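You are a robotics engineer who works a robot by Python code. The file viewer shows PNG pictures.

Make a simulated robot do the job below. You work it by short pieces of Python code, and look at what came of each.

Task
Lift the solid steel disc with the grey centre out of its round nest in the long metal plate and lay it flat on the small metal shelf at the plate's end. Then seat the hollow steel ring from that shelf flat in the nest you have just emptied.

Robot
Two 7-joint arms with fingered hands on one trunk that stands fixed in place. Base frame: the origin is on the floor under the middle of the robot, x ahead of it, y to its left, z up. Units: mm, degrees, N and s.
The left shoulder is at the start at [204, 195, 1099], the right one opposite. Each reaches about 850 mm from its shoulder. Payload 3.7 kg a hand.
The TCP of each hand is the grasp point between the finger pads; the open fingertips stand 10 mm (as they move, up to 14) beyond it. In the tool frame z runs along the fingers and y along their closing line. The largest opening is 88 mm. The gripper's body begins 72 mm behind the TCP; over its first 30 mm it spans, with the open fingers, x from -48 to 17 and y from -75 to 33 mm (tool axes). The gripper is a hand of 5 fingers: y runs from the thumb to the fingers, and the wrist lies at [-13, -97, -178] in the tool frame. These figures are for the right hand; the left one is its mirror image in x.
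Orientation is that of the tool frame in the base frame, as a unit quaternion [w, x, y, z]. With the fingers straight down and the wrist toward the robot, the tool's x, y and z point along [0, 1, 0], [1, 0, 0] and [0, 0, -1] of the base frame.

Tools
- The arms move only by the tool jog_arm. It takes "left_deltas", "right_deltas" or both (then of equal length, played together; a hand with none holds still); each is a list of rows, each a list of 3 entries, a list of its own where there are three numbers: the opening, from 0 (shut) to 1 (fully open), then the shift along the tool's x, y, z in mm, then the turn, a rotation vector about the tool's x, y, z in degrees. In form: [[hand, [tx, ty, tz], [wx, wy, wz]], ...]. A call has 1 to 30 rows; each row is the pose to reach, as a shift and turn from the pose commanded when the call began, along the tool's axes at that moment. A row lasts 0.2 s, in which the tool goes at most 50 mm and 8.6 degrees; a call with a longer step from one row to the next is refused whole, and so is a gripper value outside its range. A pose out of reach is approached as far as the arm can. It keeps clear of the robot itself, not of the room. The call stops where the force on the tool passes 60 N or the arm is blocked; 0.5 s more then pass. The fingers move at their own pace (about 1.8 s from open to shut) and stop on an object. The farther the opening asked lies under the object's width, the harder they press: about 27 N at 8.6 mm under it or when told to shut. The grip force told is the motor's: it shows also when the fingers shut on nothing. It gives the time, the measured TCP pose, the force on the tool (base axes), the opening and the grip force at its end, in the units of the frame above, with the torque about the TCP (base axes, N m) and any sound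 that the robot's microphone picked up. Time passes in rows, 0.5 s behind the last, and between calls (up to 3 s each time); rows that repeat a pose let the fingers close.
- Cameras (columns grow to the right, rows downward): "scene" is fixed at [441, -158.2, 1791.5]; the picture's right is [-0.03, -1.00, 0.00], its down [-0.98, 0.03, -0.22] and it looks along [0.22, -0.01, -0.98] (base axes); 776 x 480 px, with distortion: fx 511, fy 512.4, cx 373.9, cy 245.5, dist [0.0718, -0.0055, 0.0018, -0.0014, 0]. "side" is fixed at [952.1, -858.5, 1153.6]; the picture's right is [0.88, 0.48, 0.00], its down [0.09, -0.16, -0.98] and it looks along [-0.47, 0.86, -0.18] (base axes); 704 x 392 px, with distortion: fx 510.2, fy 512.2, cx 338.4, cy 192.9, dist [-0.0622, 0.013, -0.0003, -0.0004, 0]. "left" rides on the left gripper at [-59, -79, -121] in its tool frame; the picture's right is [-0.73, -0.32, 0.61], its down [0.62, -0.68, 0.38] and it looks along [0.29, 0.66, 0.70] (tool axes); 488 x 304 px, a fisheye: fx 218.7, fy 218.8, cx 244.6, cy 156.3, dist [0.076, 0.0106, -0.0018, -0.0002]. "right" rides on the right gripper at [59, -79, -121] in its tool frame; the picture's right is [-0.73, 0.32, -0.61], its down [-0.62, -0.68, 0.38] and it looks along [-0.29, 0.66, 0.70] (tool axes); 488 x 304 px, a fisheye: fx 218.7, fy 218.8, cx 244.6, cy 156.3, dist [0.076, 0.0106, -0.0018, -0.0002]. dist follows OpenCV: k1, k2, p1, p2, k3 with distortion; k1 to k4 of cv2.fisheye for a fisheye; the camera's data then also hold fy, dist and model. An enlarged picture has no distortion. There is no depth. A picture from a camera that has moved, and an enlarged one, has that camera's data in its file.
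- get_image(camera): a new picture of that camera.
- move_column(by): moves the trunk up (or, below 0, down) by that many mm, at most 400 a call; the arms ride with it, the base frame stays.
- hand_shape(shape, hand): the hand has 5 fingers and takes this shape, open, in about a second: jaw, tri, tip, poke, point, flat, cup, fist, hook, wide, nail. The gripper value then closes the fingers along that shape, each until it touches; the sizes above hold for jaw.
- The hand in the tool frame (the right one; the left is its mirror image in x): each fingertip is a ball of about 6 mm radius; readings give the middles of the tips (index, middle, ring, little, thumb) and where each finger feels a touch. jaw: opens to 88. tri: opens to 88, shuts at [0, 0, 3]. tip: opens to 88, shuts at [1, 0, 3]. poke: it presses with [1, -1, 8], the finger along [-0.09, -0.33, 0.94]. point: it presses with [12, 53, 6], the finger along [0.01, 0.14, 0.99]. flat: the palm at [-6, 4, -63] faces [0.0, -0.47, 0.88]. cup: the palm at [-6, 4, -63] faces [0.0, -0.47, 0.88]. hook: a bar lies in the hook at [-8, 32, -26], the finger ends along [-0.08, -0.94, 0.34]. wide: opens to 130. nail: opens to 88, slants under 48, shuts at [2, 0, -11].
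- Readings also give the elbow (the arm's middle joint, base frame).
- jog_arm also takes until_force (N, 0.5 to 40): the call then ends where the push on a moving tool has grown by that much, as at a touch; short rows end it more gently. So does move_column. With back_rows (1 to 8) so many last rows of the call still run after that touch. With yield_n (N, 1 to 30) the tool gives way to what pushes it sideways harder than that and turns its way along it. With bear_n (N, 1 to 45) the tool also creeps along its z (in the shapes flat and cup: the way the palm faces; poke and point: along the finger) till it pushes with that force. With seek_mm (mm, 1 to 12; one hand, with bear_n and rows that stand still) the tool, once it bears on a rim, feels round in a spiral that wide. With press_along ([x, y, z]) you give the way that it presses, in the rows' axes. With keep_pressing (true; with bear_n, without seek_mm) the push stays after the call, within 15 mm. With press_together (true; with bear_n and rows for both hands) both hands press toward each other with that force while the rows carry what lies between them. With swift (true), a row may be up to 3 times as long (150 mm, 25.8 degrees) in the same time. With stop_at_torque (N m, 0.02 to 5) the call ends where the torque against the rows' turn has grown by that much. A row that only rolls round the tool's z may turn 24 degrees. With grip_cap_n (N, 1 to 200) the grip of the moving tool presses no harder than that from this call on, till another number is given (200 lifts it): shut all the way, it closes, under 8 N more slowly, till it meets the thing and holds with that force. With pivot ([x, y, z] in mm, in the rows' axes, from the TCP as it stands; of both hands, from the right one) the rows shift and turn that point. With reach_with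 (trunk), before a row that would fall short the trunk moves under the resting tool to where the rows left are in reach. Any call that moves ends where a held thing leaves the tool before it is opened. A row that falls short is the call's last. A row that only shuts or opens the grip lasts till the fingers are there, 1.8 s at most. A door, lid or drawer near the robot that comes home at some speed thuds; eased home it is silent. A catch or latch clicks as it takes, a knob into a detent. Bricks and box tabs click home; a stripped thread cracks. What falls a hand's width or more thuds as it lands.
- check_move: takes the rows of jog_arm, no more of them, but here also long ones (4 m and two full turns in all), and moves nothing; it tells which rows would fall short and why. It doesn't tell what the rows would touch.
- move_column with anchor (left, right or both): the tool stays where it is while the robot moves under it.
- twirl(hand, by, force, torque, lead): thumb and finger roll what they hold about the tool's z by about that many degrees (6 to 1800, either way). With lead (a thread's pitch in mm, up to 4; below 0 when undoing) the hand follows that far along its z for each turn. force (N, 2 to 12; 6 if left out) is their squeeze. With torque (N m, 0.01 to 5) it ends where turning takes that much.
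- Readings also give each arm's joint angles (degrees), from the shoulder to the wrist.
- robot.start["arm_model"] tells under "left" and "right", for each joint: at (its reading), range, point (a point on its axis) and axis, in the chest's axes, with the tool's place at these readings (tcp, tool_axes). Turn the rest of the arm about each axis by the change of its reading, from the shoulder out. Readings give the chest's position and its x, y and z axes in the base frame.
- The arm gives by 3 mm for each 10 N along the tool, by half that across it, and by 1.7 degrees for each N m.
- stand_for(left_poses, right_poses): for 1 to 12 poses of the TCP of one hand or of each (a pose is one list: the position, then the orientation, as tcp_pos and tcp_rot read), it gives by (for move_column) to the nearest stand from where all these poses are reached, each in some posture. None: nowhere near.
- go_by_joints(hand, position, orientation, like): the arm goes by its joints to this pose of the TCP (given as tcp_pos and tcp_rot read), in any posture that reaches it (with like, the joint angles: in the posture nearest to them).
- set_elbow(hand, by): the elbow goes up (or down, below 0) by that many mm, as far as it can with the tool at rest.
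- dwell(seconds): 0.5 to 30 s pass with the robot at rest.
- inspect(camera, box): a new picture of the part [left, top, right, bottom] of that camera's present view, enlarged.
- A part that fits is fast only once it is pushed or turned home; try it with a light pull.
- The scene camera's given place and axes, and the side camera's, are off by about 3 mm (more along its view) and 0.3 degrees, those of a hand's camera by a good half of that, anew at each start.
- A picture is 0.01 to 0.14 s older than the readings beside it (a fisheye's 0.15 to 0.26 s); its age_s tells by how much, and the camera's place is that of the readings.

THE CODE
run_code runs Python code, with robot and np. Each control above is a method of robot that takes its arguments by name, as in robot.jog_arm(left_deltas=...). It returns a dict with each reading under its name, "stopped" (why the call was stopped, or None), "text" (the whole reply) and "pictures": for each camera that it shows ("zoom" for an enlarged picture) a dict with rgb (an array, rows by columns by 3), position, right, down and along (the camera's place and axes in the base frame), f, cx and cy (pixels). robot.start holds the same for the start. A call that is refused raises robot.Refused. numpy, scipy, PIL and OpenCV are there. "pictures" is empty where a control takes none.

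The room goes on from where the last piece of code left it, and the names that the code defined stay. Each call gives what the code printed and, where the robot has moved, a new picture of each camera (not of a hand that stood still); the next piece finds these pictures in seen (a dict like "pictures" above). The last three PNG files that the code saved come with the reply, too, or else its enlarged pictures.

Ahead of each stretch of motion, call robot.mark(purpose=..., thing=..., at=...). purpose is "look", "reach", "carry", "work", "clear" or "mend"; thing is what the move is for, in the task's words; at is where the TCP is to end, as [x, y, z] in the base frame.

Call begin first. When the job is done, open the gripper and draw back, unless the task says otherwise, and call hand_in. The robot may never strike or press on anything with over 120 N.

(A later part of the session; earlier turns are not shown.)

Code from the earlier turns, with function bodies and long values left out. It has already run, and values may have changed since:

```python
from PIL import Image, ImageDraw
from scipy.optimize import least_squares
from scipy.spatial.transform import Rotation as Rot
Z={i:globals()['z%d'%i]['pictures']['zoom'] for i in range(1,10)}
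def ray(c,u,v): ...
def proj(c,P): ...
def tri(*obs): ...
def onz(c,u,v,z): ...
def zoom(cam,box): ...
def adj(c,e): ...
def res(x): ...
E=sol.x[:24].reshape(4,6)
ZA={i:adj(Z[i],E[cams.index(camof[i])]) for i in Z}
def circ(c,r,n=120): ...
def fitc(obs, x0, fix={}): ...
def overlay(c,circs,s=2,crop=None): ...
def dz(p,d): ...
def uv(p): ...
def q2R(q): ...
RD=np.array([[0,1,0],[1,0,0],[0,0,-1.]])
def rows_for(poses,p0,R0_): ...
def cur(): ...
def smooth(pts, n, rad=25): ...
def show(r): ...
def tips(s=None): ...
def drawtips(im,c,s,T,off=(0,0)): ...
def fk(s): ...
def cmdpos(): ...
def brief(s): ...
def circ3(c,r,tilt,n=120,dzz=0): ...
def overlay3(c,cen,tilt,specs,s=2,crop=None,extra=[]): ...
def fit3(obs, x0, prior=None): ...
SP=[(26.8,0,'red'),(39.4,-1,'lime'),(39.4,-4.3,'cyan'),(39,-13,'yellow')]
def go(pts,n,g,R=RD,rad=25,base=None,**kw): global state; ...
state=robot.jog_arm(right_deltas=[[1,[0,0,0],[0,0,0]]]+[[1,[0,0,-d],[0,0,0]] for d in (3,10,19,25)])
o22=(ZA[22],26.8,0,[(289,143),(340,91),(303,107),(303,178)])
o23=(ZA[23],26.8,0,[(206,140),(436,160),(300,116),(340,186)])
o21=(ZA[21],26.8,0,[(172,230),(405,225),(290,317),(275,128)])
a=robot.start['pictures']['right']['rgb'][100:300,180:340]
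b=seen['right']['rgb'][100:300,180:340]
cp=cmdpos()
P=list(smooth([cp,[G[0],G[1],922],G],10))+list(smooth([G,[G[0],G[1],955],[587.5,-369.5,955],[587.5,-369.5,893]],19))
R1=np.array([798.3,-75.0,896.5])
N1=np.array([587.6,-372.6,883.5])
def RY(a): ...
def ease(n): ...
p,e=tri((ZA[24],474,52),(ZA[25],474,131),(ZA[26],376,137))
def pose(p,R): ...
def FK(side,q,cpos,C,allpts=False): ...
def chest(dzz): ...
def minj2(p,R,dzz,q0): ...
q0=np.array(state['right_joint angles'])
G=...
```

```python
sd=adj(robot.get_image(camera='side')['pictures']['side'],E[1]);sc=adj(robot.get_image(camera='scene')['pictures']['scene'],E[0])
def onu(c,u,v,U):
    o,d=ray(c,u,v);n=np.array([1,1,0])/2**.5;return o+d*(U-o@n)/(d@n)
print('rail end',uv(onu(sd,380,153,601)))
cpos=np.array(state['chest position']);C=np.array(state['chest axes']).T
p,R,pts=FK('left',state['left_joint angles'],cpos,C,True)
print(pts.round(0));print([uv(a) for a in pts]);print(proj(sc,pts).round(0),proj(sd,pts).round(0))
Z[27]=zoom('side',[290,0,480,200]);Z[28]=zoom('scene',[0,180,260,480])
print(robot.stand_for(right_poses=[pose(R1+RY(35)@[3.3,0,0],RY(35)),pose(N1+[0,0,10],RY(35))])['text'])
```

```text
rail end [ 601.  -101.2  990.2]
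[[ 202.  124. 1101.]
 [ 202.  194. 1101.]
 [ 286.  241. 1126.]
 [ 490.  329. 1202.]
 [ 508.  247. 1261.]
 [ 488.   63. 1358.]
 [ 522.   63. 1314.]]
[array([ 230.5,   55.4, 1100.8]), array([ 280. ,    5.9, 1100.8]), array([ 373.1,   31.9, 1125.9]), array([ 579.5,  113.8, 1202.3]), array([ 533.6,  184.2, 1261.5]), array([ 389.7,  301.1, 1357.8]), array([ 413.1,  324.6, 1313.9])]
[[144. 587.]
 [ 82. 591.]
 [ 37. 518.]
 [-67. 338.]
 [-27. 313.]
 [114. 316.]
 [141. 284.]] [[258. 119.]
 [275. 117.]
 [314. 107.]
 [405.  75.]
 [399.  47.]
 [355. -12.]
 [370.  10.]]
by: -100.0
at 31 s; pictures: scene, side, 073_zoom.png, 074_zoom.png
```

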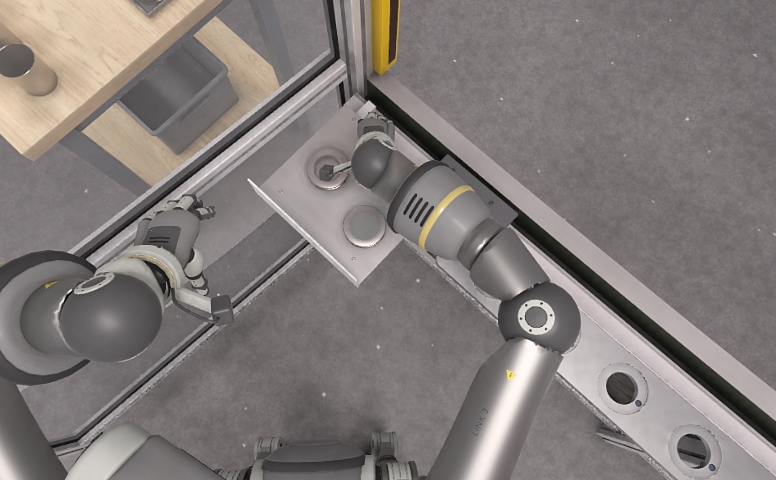

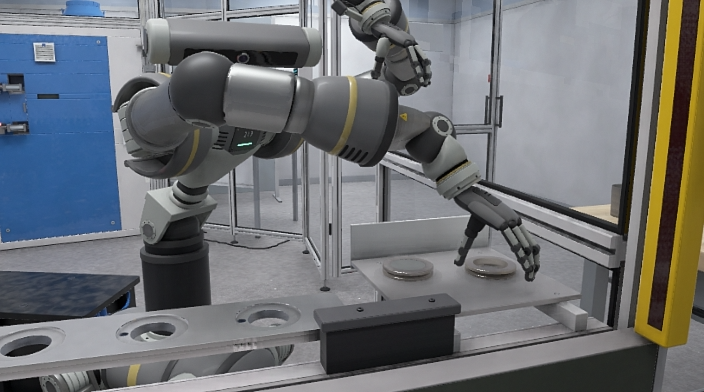

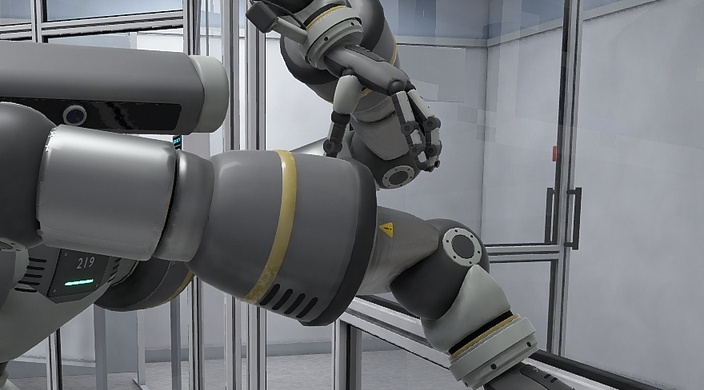

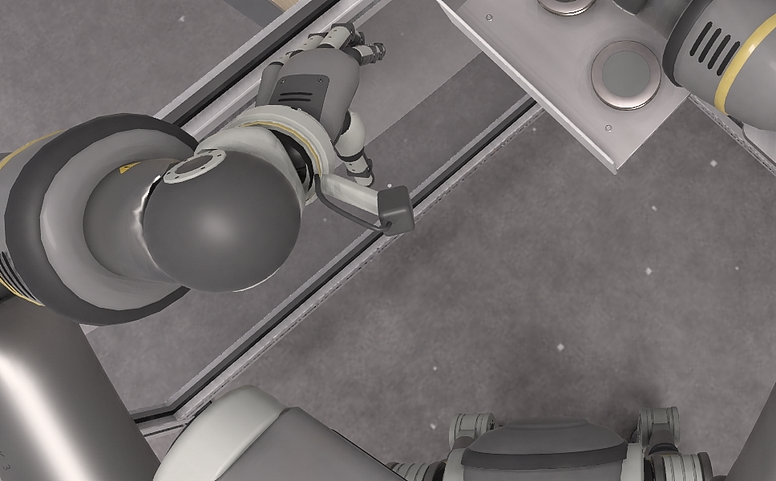

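```python
for px in [(517,95),(300,283),(110,450)]: print('rail top inner',uv(onz(ZA[24],*px,969.3)))
for px in [(497,82),(300,252),(40,470)]: print('frame base',uv(onz(ZA[24],*px,970)))
for px in [(468,162),(300,105),(140,52)]: print('side',uv(onu(ZA[25],*px,601)))
print(uv(onz(sd,380,153,969.3)))
Z[29]=zoom('side',[360,120,520,230])
ql=np.array(state['left_joint angles'])
def ikL(p,R,dzz,q0):
    cpos,C=chest(dzz);rg=np.array(robot.start['arm_model']['left']['range'])
    def f(q):
        pp,RR=FK('left',q,cpos,C);return np.r_[pp-p,np.degrees(Rot.from_matrix(RR@R.T).as_rotvec())*3,(q-q0)*.01]
    s=least_squares(f,np.clip(q0,rg[:,0]+.01,rg[:,1]-.01),bounds=(rg[:,0],rg[:,1]));return s.x.round(1),np.abs(s.fun[:6]).max().round(2),uv(FK('left',s.x,cpos,C,True)[2][3])
pl=np.array(state['left_tcp_pos'])
for d in (0,-10,-20,-30): print(d,ikL(pl+[0,0,d],RD,d,ql),ikL(pl,RD,d,ql))
for yaw in (-30,-45,-60,-75,-90):
    a=ikL(R1,RY(yaw),0,np.array([60,20,-50,90,60,-60,50.]));print(yaw,a,ikL(N1+[0,0,10],RY(yaw),0,a[0]))
```

```text
rail top inner [599.  764.4 969.3]
rail top inner [607.3 582.  969.3]
rail top inner [613.  430.  969.3]
frame base [614.3 762.1 970. ]
frame base [621.7 596.2 970. ]
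frame base [633.8 393.2 970. ]
side [601.  768.2 970.2]
side [601.  631.5 972. ]
side [601.  441.1 973.4]
[ 670.2 -279.9  969.3]
0 (array([ 138.5,   28.2,  -59.8,  112.4,   80.3, -115. ,   77.3]), np.float64(0.0), array([ 580.9,  114.9, 1203.8])) (array([ 138.5,   28.2,  -59.8,  112.4,   80.3, -115. ,   77.3]), np.float64(0.0), array([ 580.9,  114.9, 1203.8]))
-10 (array([ 143. ,   28.9,  -60.3,  114.6,   82.9, -115. ,   79.9]), np.float64(0.0), array([ 590.7,  120.1, 1200.2])) (array([ 144.6,   28.6,  -60.4,  113.1,   83.8, -115. ,   79.2]), np.float64(0.0), array([ 588. ,  119.2, 1207.8]))
-20 (array([ 147.2,   29.3,  -60.6,  116.5,   85.3, -115. ,   82.3]), np.float64(0.0), array([ 599. ,  125. , 1195.9])) (array([ 150.2,   28.9,  -61. ,  113.4,   87. , -115. ,   80.7]), np.float64(0.0), array([ 593.5,  122.8, 1210.8]))
-30 (array([ 151.1,   29.7,  -60.7,  118.1,   87.4, -115. ,   84.3]), np.float64(0.0), array([ 606.4,  129.8, 1191.1])) (array([ 155.6,   29.1,  -61.4,  113.4,   89.8, -115. ,   81.8]), np.float64(0.0), array([ 597.6,  125.8, 1212.9]))
-30 (array([101.6,   6.9, -60.5,  70.2,  46.4, -72.6,  23.8]), np.float64(0.0), array([ 517.5,  221.6, 1000.2])) (array([114.7, -23. , -90. ,  69.8,  48.3, -67.6,  68.9]), np.float64(19.39), array([ 377.6,  324.8, 1065. ]))
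-45 (array([101.6,   7.1, -58.2,  66.3,  56.4, -69.7,   4. ]), np.float64(0.0), array([ 518.8,  220.7, 1001.4])) (array([115.4, -23. , -90. ,  66.9,  55. , -60.7,  52.3]), np.float64(12.01), array([ 377.9,  325.1, 1068.5]))
-60 (array([101.9,   5.2, -54.3,  59.6,  65.5, -71. , -17.5]), np.float64(0.0), array([ 512.6,  228.7, 1004.3])) (array([116. , -23. , -90. ,  63.1,  65.5, -54.5,  32.3]), np.float64(7.44), array([ 378.1,  325.3, 1071.9]))
-75 (array([103.3,   1.3, -49.7,  49.2,  72.2, -75.8, -39.2]), np.float64(0.01), array([ 499.3,  245.6, 1014.5])) (array([116.4, -23. , -90. ,  58.7,  79.3, -50.4,   9. ]), np.float64(6.62), array([ 378.3,  325.4, 1074. ]))
-90 (array([107.7,  -5.1, -45. ,  32.4,  75.6, -82.4, -61.9]), np.float64(0.01), array([ 476.3,  272.2, 1042.1])) (array([116.5, -23. , -90. ,  54.6,  93.8, -49.6, -15.2]), np.float64(9.6), array([ 378.3,  325.5, 1074.5]))
at 33 s; pictures: 077_zoom.png
```

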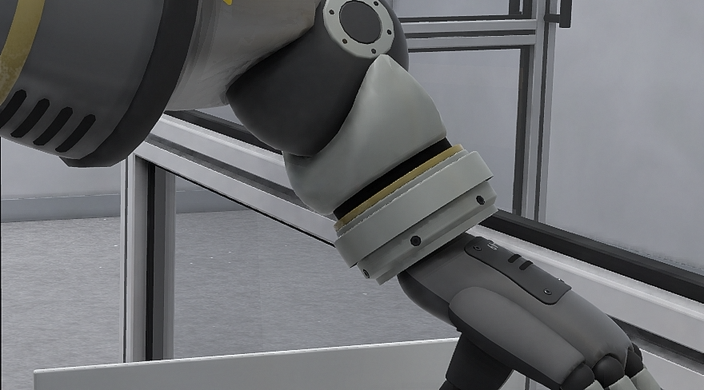

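```python
YAW=38;RG=RY(YAW);G=R1+RG@[3.3,0,0];G[2]=897.3;print(G)
robot.mark(purpose='reach',thing='hollow steel ring',at=[float(a) for a in G])
state=robot.move_column(by=-14,anchor='both');print(state['text']);print(uv(state['left_elbow']))
cp=cmdpos();print(cp)
A=[(1,p,RY(YAW*e)) for p,e in zip(smooth([cp,[G[0],G[1],920]],9),ease(9))]
H=N1+RD@[3.3,0,0]
B=[(1,p,RY(YAW*(1-e))) for p,e in zip(smooth([G,[G[0],G[1],945],[H[0],H[1],945],[H[0],H[1],893]],19),ease(19))]
print(robot.check_move(right_deltas=rows_for(A+[(1,G,RG)]+B,cp,RD))['text'])
```

```text
[796.26831713 -72.39956451 897.3       ]
clock: 34.0
left_tcp_pos: [587.4, 51.1, 1179.8]
left_tcp_rot: [0.0, 0.707, 0.707, -0.001]
left_ft_force: [0.3, 0.4, 0.1]
left_torque: [0.01, 0.01, 0.0]
left_opening: 87.7
left_grasp_force: 0.1
left_shape: jaw
left_fingertips: [[-5.5, 48.5, 1.4], [9.1, 50.0, 2.4], [23.3, 50.7, -0.4], [35.4, 47.3, -16.2], [-0.4, -50.0, 1.8]]
left_joint angles: [144.1, 28.5, -60.2, 111.9, 83.3, -115.1, 78.0]
left_elbow: [494.6, 332.8, 1203.5]
right_tcp_pos: [820.5, -151.5, 918.3]
right_tcp_rot: [0.0, 0.708, 0.706, 0.0]
right_ft_force: [0.2, 0.8, 0.1]
right_torque: [-0.02, -0.03, -0.04]
right_opening: 80.3
right_grasp_force: 0.2
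right_shape: jaw
right_fingertips: [[5.6, 49.2, 2.1], [-9.7, 50.0, 3.3], [-22.7, 50.4, 0.5], [-36.0, 48.4, -16.5], [0.1, -51.0, 0.7]]
right_joint angles: [-39.8, 144.9, 67.2, 85.8, 72.1, -55.2, 60.0]
right_elbow: [494.7, -363.2, 1156.4]
trunk travel left (down, up): [-113.0, 303.0]
chest position: [198.5, 0.5, 1096.4]
chest axes: [[0.8276, 0.0, -0.5613], [0.0, 1.0, 0.0], [0.5613, 0.0, 0.8276]]
[ 585.1  114.4 1203.5]
[ 820.8  -152.06  919.02]
every row is in reach
right fingertips at the last pose, as now bent (base frame): [[636.0, -364.0, 891.0], [637.0, -378.0, 890.0], [637.0, -392.0, 893.0], [635.0, -405.0, 909.0], [536.0, -369.0, 892.0]]
at 34 s; pictures: scene, side
```

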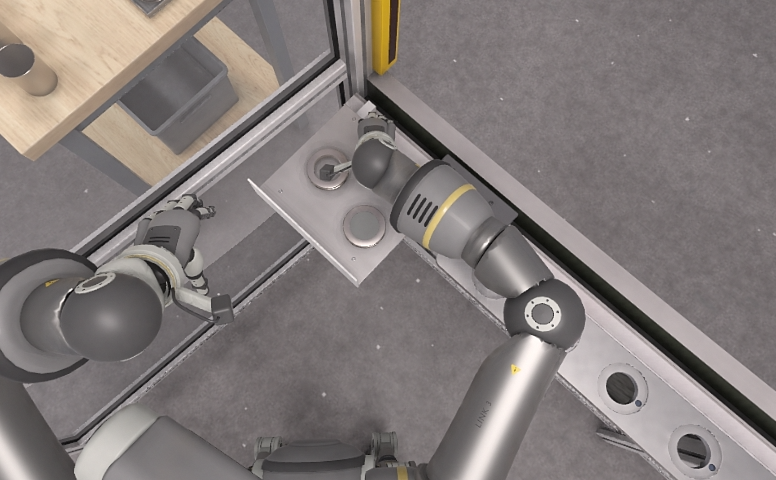

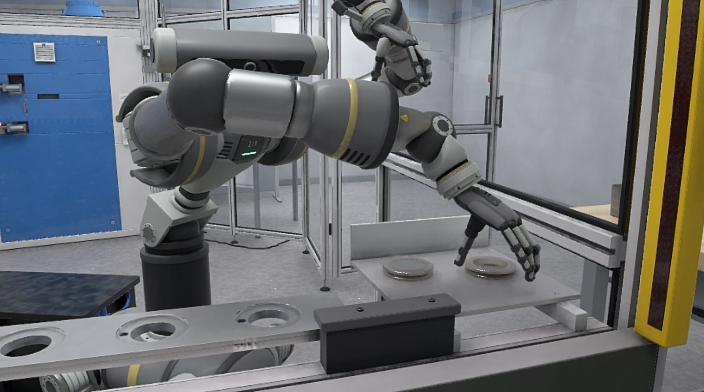

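```python
robot.mark(purpose='reach',thing='hollow steel ring',at=[float(a) for a in G])
state=robot.jog_arm(right_deltas=rows_for(A,cp,RD));brief(state);print(state['left_ft_force'],state['left_elbow'])
Z[30]=zoom('side',[430,225,560,305]);Z[31]=zoom('right',[160,120,330,290])
ZA[30]=adj(Z[30],E[1])
def adjh(c,s):
    # hand camera error, fixed in the tool frame
    Rr=q2R(s['right_tcp_rot'])@RD.T;return adj(c,np.r_[Rr@E[2][:3],Rr@E[2][3:]])
ZA[31]=adjh(Z[31],state)
drawtips(overlay3(ZA[30],dz(R1,-.8),[0,0],SP,s=2),ZA[30],2,tips()).save('a.png')
drawtips(overlay3(ZA[31],R1,[0,0],SP,s=2),ZA[31],2,tips()).save('b.png')
```

```text
stopped: None
clock: 36.5
right_tcp_pos: [797.2, -73.7, 920.4]
right_tcp_rot: [0.002, 0.44, 0.898, 0.001]
right_ft_force: [0.3, 0.2, 0.5]
right_torque: [0.03, 0.01, 0.0]
right_opening: 80.3
right_grasp_force: 0.1
right_shape: jaw
right_fingertips: [[5.6, 49.2, 2.1], [-9.7, 50.0, 3.3], [-22.7, 50.4, 0.5], [-36.0, 48.4, -16.5], [0.1, -51.0, 0.7]]
right_joint angles: [-45.7, 146.6, 76.6, 84.1, 89.8, -47.0, 15.5]
right_elbow: [504.0, -355.3, 1133.2]
right joints allow a turn about the tool's z of: [10.0, -10.0]
[0.4, 0.3, 0.5] [494.6, 332.8, 1203.5]
at 37 s; pictures: scene, right, side, a.png, b.png
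```

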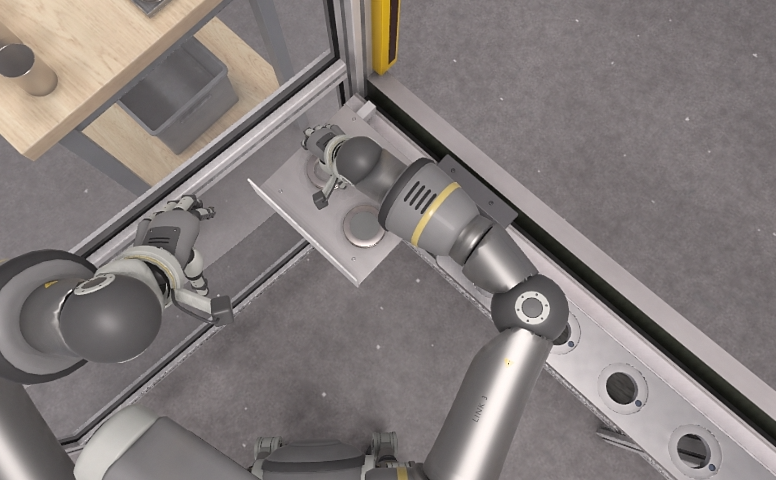

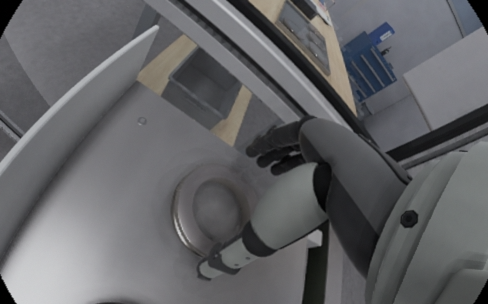

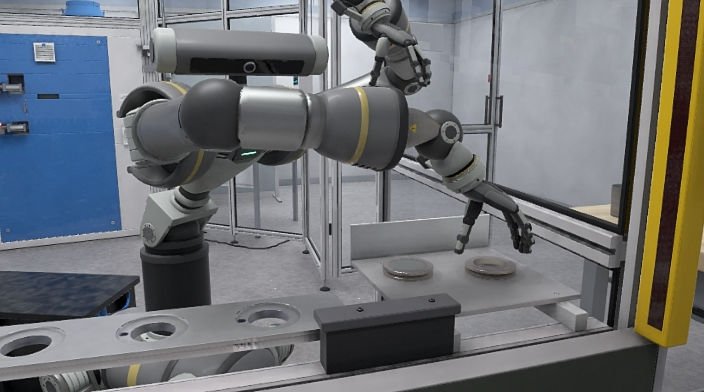

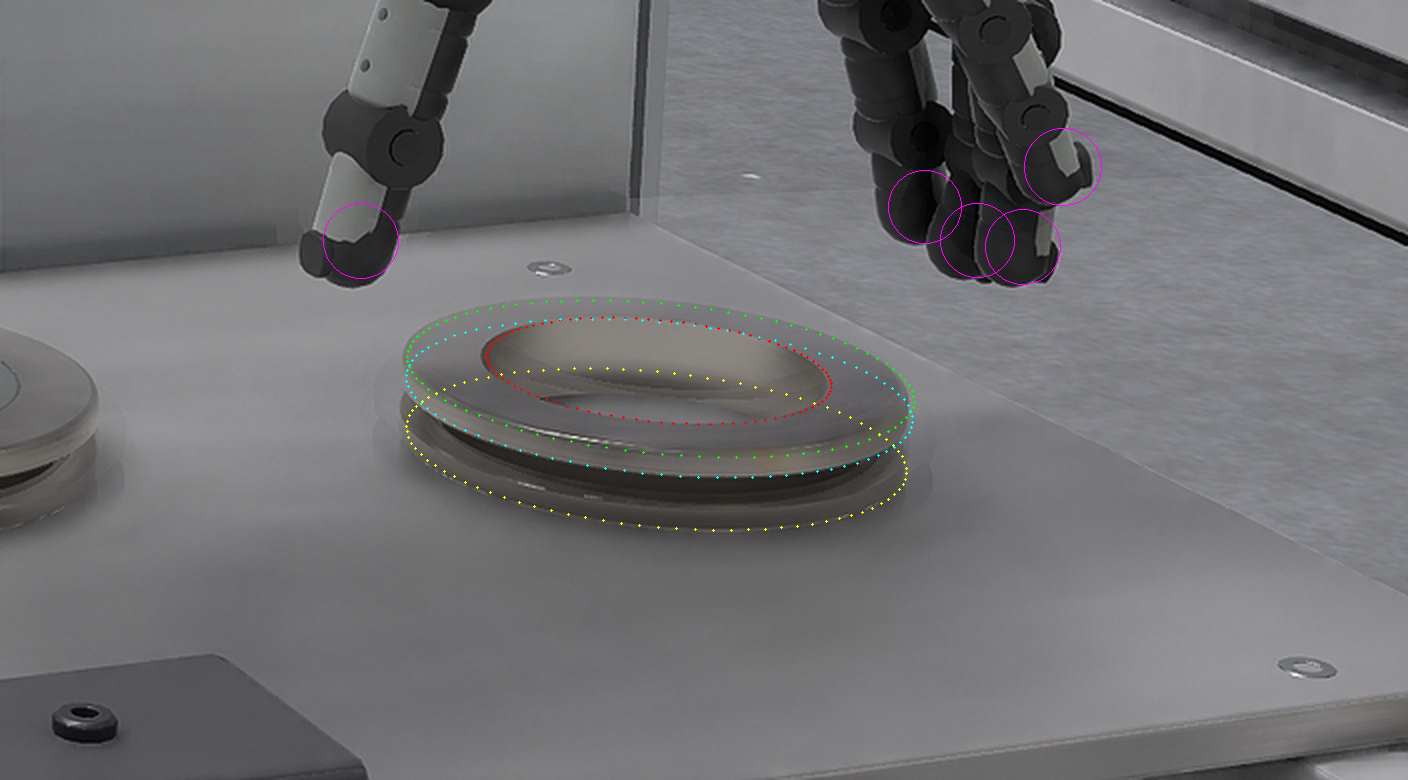

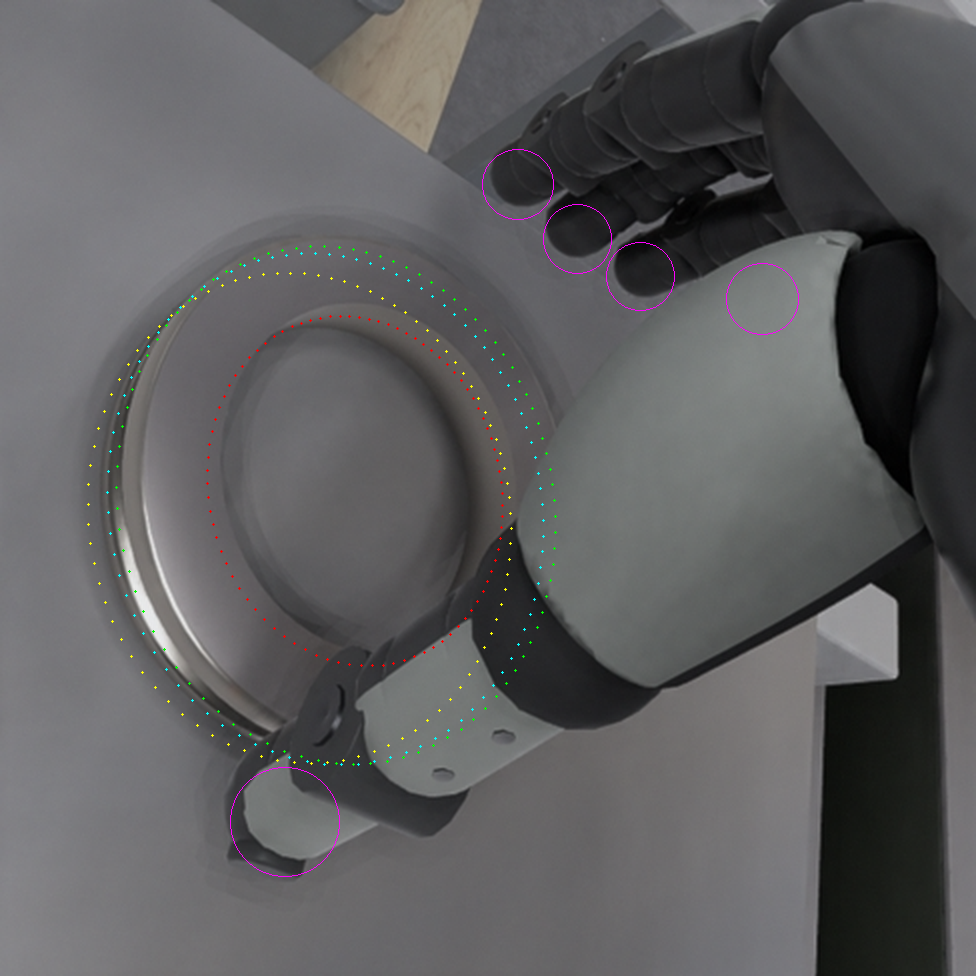

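```python
robot.mark(purpose='reach',thing='hollow steel ring',at=[float(a) for a in G])
go([[G[0],G[1],897.0]],6,1,R=RG,base=[G[0],G[1],920],until_force=4)
Z[30]=zoom('side',[445,235,545,300]);Z[31]=zoom('right',[160,120,330,290])
```

```text
stopped: None
clock: 38.4
right_tcp_pos: [797.2, -71.4, 897.2]
right_tcp_rot: [0.002, 0.44, 0.898, 0.001]
right_ft_force: [-0.3, -0.1, -0.2]
right_torque: [-0.04, 0.01, 0.01]
right_opening: 80.3
right_grasp_force: 0.1
right_shape: jaw
right_fingertips: [[5.6, 49.2, 2.1], [-9.7, 50.0, 3.3], [-22.7, 50.4, 0.5], [-36.0, 48.4, -16.5], [0.1, -51.0, 0.7]]
right_joint angles: [-48.5, 146.7, 76.6, 84.0, 87.2, -45.3, 16.4]
right_elbow: [508.4, -354.6, 1115.8]
right joints allow a turn about the tool's z of: [10.0, -10.0]
at 39 s; pictures: scene, right, side, 087_zoom.png, 088_zoom.png
```

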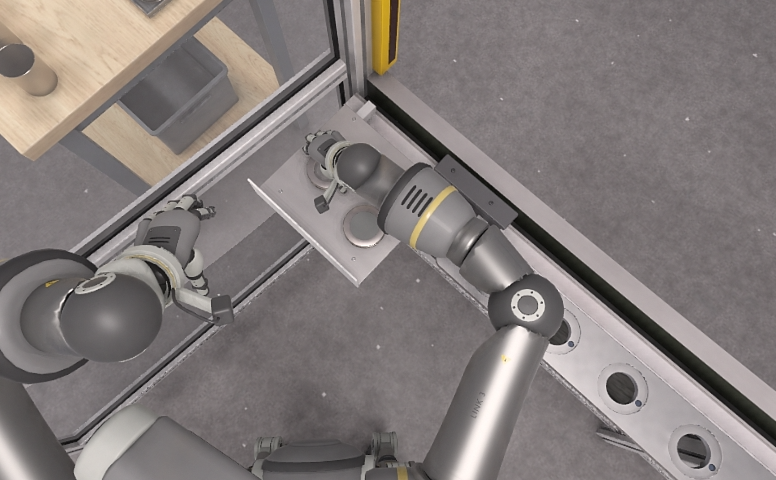

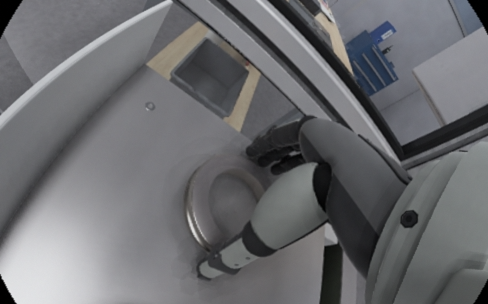

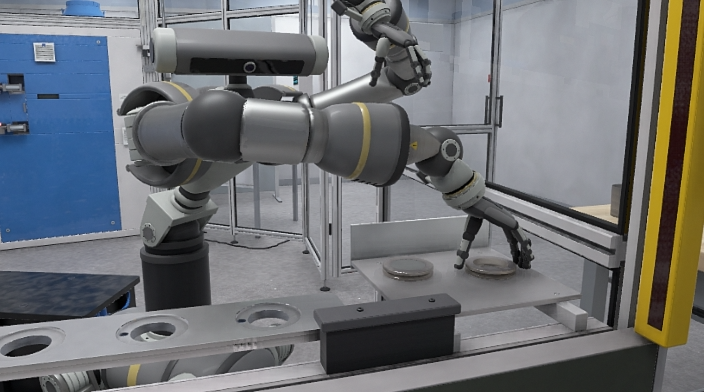

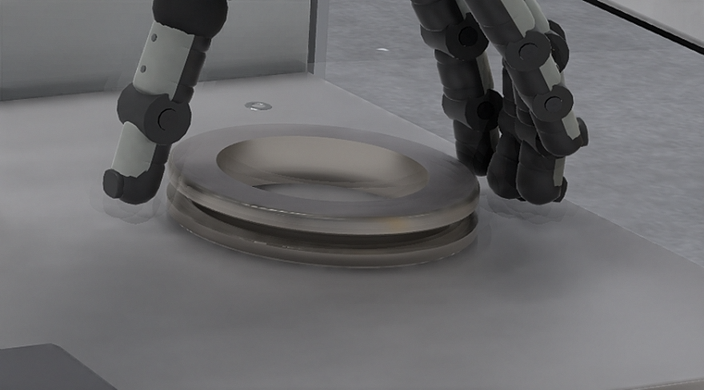

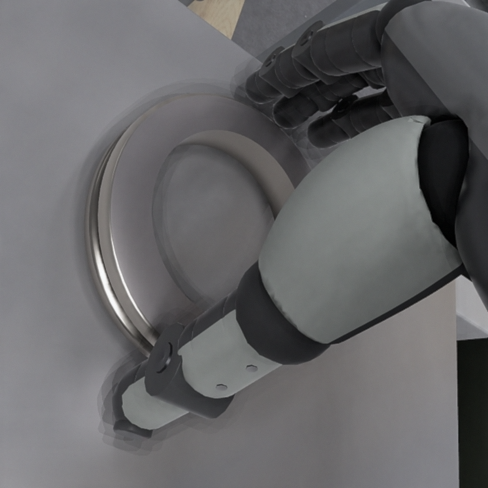

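```python
robot.mark(purpose='reach',thing='hollow steel ring',at=[float(a) for a in G])
state=robot.jog_arm(right_deltas=[[0,[0,0,0],[0,0,0]]]);brief(state)
tp=np.array(state['right_fingertips']);w=tp[:2,1].mean()-tp[4,1];print('tip span',w)
if state['stopped'] is None and state['right_grasp_force']>20 and 80<w<92:
    robot.mark(purpose='carry',thing='hollow steel ring',at=[587.6,-369.3,894])
    state=robot.jog_arm(right_deltas=[[0,[0,0,-d],[0,0,0]] for d in (2,7,15,25,34,40,43)]);brief(state)
Z[32]=zoom('side',[435,205,555,300]);Z[33]=zoom('right',[160,120,330,290])
```

```text
stopped: None
clock: 39.5
right_tcp_pos: [797.3, -71.2, 897.3]
right_tcp_rot: [0.002, 0.44, 0.898, 0.001]
right_ft_force: [-0.4, 0.1, 0.1]
right_mean force: [-0.08, 0.31, 0.0]
right_torque: [-0.01, 0.01, -0.02]
right_opening: 75.7
right_grasp_force: 23.7
right_shape: jaw
right_fingertips: [[4.9, 42.7, 3.1], [-8.5, 42.9, 2.6], [-22.4, 40.1, -0.4], [-36.1, 41.9, -13.5], [-0.2, -46.3, 1.7]]
right_touch: [[4.8, 36.6, 1.6], [-10.2, 37.3, 2.6], -, -, [0.3, -40.6, -0.1]]
right_joint angles: [-48.5, 146.8, 76.6, 84.0, 87.2, -45.3, 16.4]
right_elbow: [508.4, -354.6, 1115.8]
right joints allow a turn about the tool's z of: [10.0, -10.0]
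tip span 89.1
stopped: None
clock: 41.3
right_tcp_pos: [796.2, -72.8, 939.1]
right_tcp_rot: [0.002, 0.44, 0.898, 0.001]
right_ft_force: [0.4, -0.2, -2.8]
right_torque: [-0.01, 0.02, 0.0]
right_opening: 74.3
right_grasp_force: 26.8
right_shape: jaw
right_fingertips: [[4.9, 42.7, 3.1], [-8.5, 42.9, 2.6], [-23.6, 38.3, -0.2], [-35.9, 38.9, -12.0], [1.4, -41.9, 2.5]]
right_touch: [[4.9, 40.0, 2.2], [-9.0, 38.9, 3.5], [-21.5, 35.3, 0.5], -, [0.5, -38.0, 0.7]]
right_joint angles: [-45.9, 146.2, 79.6, 84.2, 89.7, -49.9, 15.2]
right_elbow: [503.9, -354.9, 1134.1]
right joints allow a turn about the tool's z of: [10.0, -10.0]
at 41 s; pictures: scene, right, side, 092_zoom.png, 093_zoom.png
```

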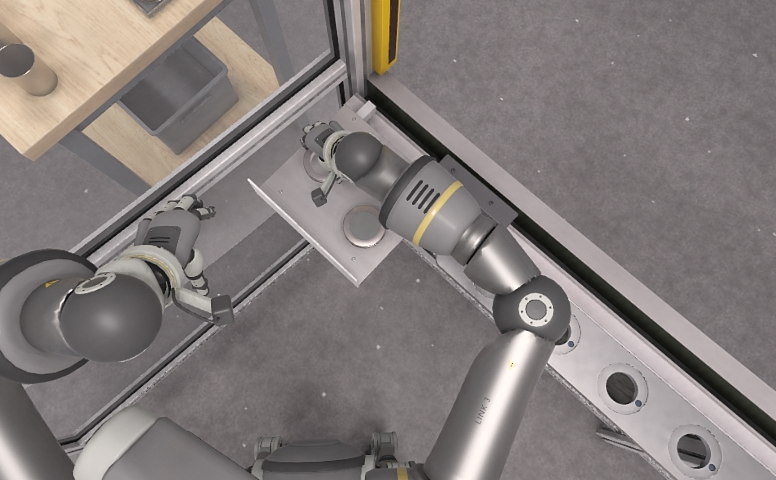

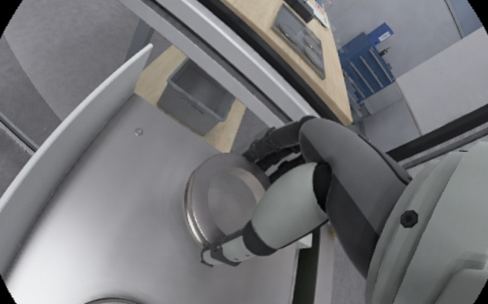

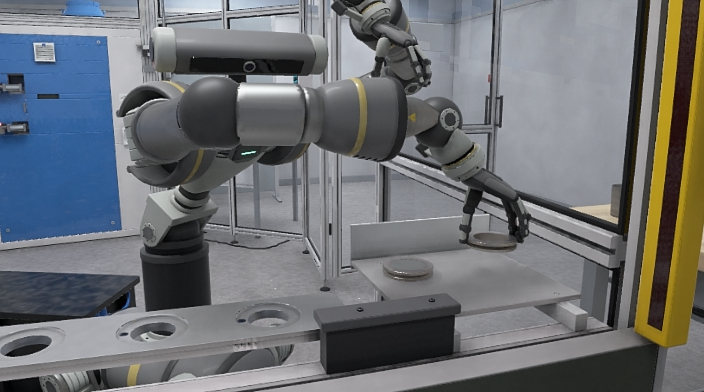

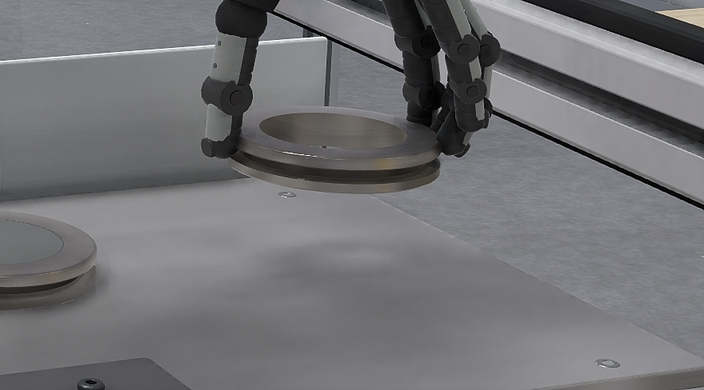

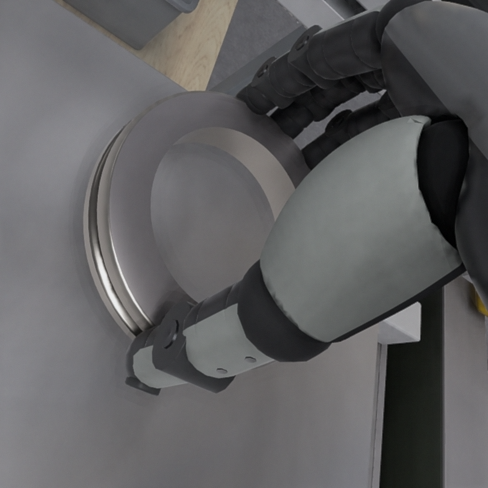

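```python
ZA[32]=adj(Z[32],E[1])
fr=fit3([(ZA[32],26.8,0,[(260,124),(406,136),(330,112),(335,148)]),(ZA[32],39.2,-12.7,[(350,193),(290,188),(410,189)])],[798,-75,937,0,0],prior=[3,3,3,10,10]);print(fr)
overlay3(ZA[32],fr[0][:3],fr[0][3:],SP,s=3,crop=[180,70,500,220]).save('c.png')
if abs(fr[0][3])<3 and abs(fr[0][4])<3:
    b=np.array([G[0],G[1],940.]);H=np.array([587.2,-369.8,904.5])
    n=17
    P=smooth([b,[H[0],H[1],940],H],n,rad=22)
    fr_=np.clip(np.linalg.norm(P[:,:2]-b[:2],axis=1)/np.linalg.norm(H[:2]-b[:2]),0,1)
    rows=rows_for([(0,p,RY(YAW*(1-e))) for p,e in zip(P,fr_)],b,RG)
    t=robot.check_move(right_deltas=rows)['text'];print(t)
    if t.startswith('every row'):
        robot.mark(purpose='carry',thing='hollow steel ring',at=[587.6,-369.6,894])
        state=robot.jog_arm(right_deltas=rows);brief(state)
        Z[34]=zoom('side',[215,270,325,340]);Z[35]=zoom('right',[160,120,330,290])
        Image.fromarray(Z[34]['rgb']).resize((1408,780),Image.LANCZOS).save('a.png');Image.fromarray(Z[35]['rgb']).resize((976,976),Image.LANCZOS).save('b.png')
```

```text
(array([ 7.9598e+02, -7.5620e+01,  9.3800e+02,  3.2000e-01, -5.9000e-01]), array([-0.1, -0.2, -0. , -1.4, -0. ,  0.8,  0.6, -0.7, -0.2,  0.3,  0. ,
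       -0.1]))
every row is in reach
right fingertips at the last pose, as now bent (base frame): [[629.0, -364.0, 902.0], [630.0, -378.0, 902.0], [625.0, -393.0, 905.0], [625.0, -405.0, 917.0], [545.0, -368.0, 902.0]]
stopped: None
clock: 45.2
right_tcp_pos: [587.2, -368.0, 903.1]
right_tcp_rot: [-0.002, 0.707, 0.707, -0.001]
right_ft_force: [-1.3, 0.0, -2.3]
right_torque: [0.02, 0.0, -0.02]
right_opening: 74.3
right_grasp_force: 27.3
right_shape: jaw
right_fingertips: [[4.6, 41.0, 2.9], [-8.5, 42.9, 2.6], [-22.7, 38.1, -0.5], [-35.9, 38.9, -12.0], [-0.3, -41.6, 2.7]]
right_touch: [[4.4, 39.4, 2.1], [-9.3, 39.4, 3.3], [-21.4, 34.9, -0.2], -, [0.0, -39.0, 1.3]]
right_joint angles: [-32.8, 85.2, 67.5, 128.7, 66.5, -61.7, 39.6]
right_elbow: [221.9, -530.3, 1074.8]
right joints allow a turn about the tool's z of: [130.0, -210.0]
at 45 s; pictures: scene, right, side, c.png, a.png, b.png
```

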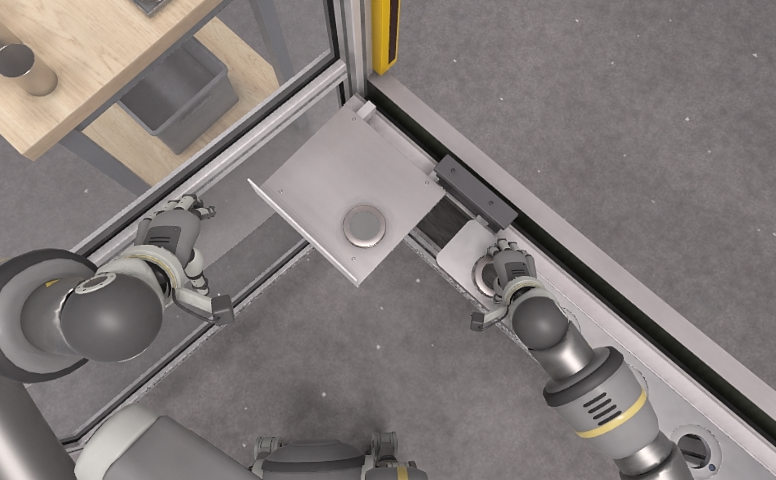

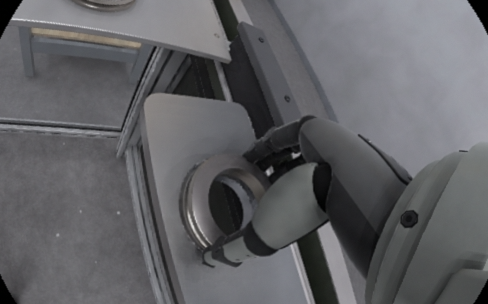

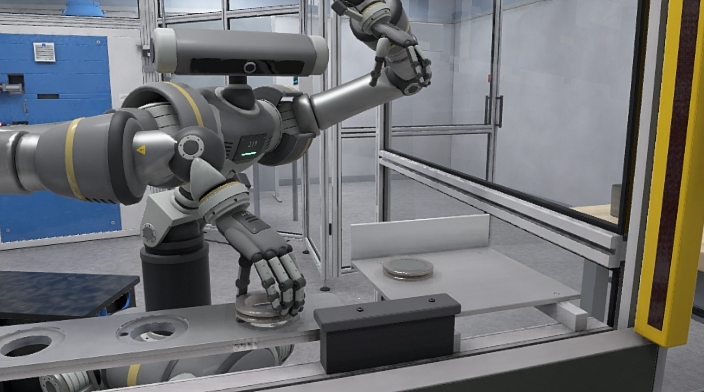

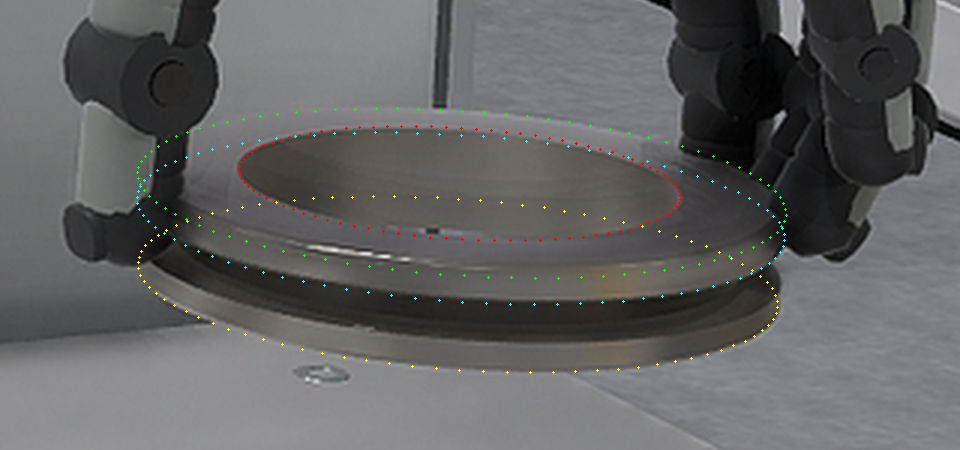

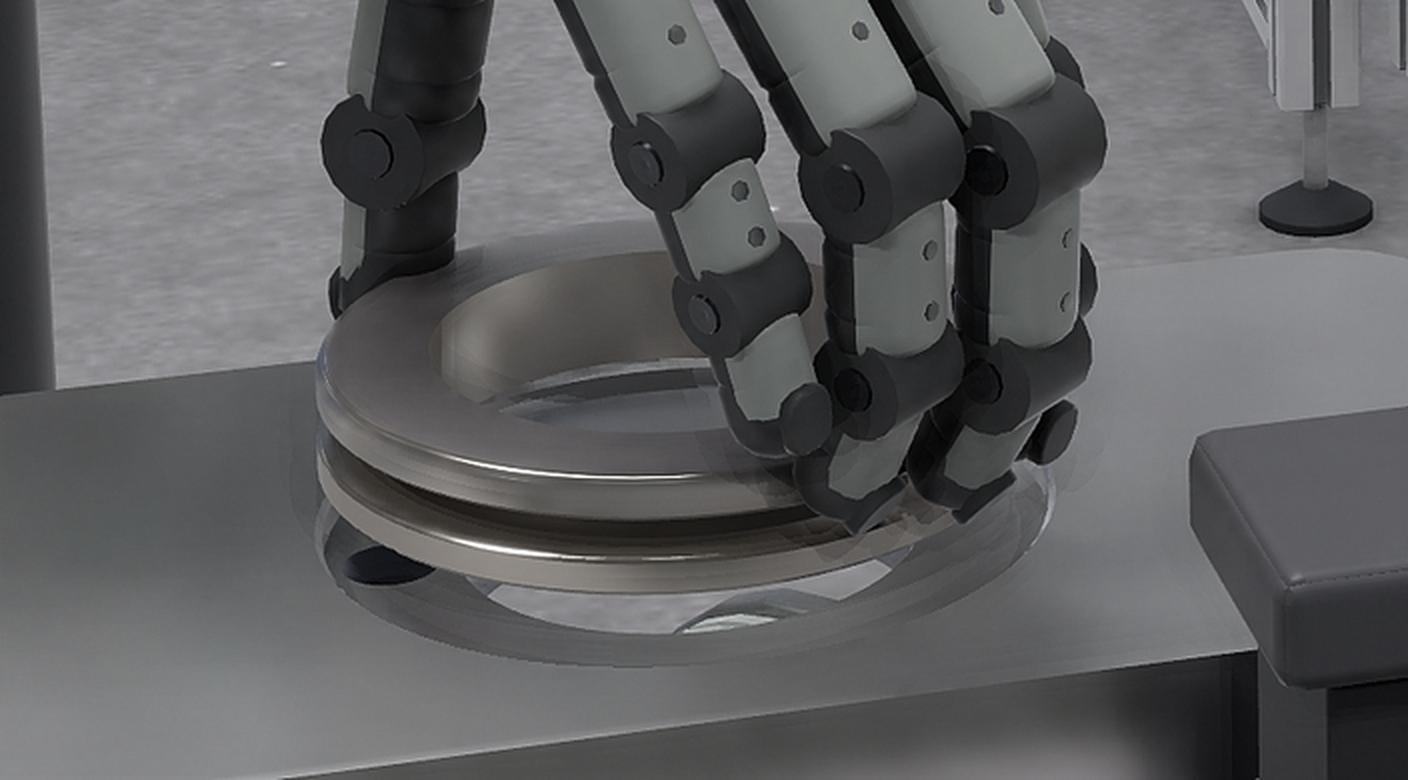

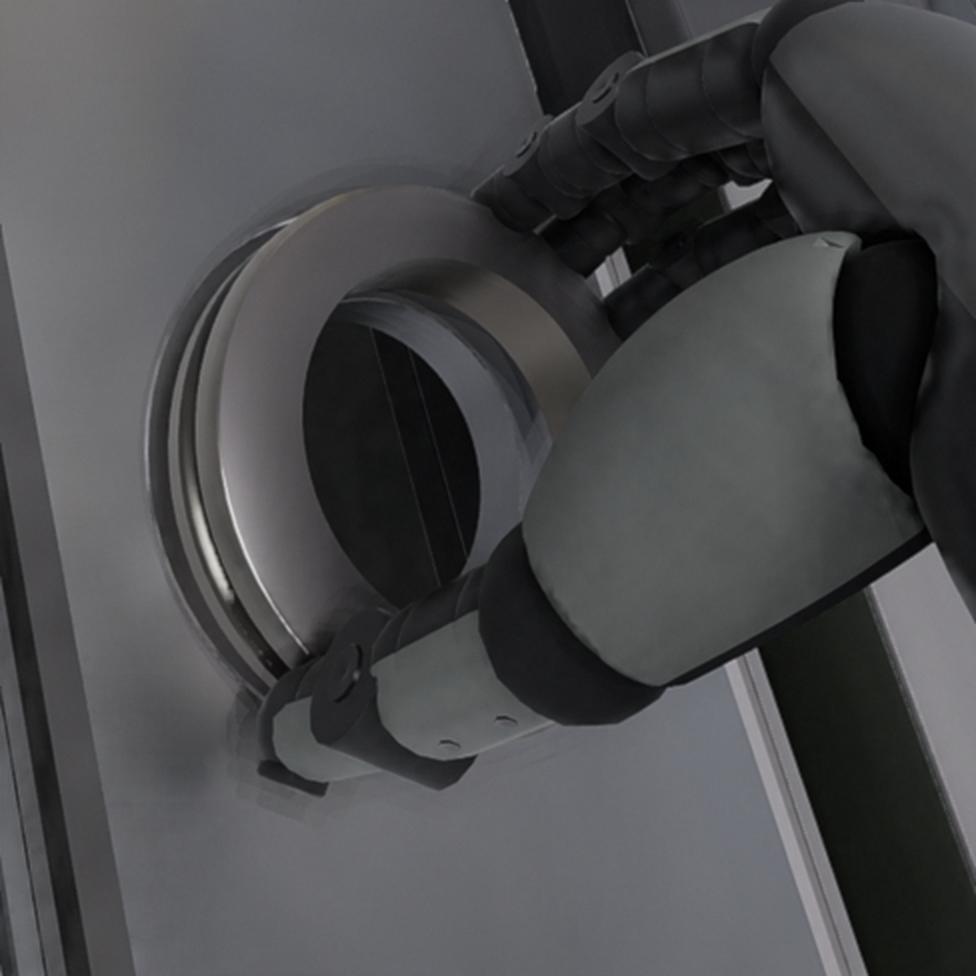

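```python
Z[36]=zoom('scene',[455,240,535,310])
ZA[34]=adj(Z[34],E[1]);ZA[35]=adjh(Z[35],state);ZA[36]=adj(Z[36],E[0])
h=lambda L:[((x-.5)/2,(y-.5)/2) for x,y in L]
Nf=np.array([587.3,-373.13,882.4])
print('nest side',fit3([(ZA[34],41.4,0,h([(314,540),(630,667),(1056,495)]))],list(Nf)+[0,0],prior=[3,3,.1,.01,.01]))
nh=fit3([(ZA[35],41.4,0,h([(142,455),(280,220),(235,683),(175,305),(170,590)]))],[587.3,-373,883.3,0,0],prior=[3,3,.1,.01,.01]);print('nest hand',nh)
rh=fit3([(ZA[35],26.8,0,h([(303,425),(425,258),(345,296),(395,606),(580,358)]))],[587,-373,903,0,0],prior=[3,3,1,1,1]);print('ring hand',rh)
rs=fit3([(ZA[34],26.8,0,h([(640,251),(620,432),(430,355)])),(ZA[34],39.4,-2.5,h([(316,385)])),(ZA[34],39.2,-12.7,h([(640,594)]))],[587,-373,902,0,0],prior=[3,3,3,1,1]);print('ring side',rs)
ex=[(Nf,41.4,'orange')]
overlay3(ZA[34],rs[0][:3],rs[0][3:],SP,s=3,crop=[130,90,560,350],extra=ex).save('a.png')
overlay3(ZA[35],rh[0][:3],rh[0][3:],SP,s=3,crop=[50,70,330,380],extra=[(nh[0][:3],41.4,'orange')]).save('b.png')
overlay3(ZA[36],rs[0][:3],rs[0][3:],SP,s=3,crop=[220,80,520,400],extra=ex).save('c.png')
```

```text
nest side (array([ 587.41, -373.47,  882.42,   -0.  ,   -0.  ]), array([ 1.5, -0.6,  1.6,  0. , -0.1,  0.2, -0. , -0. ]))
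nest hand (array([ 586.4 , -371.54,  883.3 ,   -0.  ,    0.  ]), array([-0.9, -1. , -0.1,  1.5,  0.2, -0.3,  0.5, -0. , -0. ,  0. ]))
ring hand (array([ 5.8470e+02, -3.7164e+02,  9.0247e+02, -2.7000e-01,  3.1000e-01]), array([ 0.2, -0.4,  0.1, -0.3, -0.1, -0.8,  0.5, -0.5, -0.3,  0.3]))
ring side (array([ 5.8624e+02, -3.7420e+02,  9.0264e+02, -1.4000e-01,  8.0000e-02]), array([-0.1, -0.7, -0. ,  0.1,  0.5, -0.3, -0.4,  0.2, -0.1,  0.1]))
at 45 s; pictures: a.png, b.png, c.png
```

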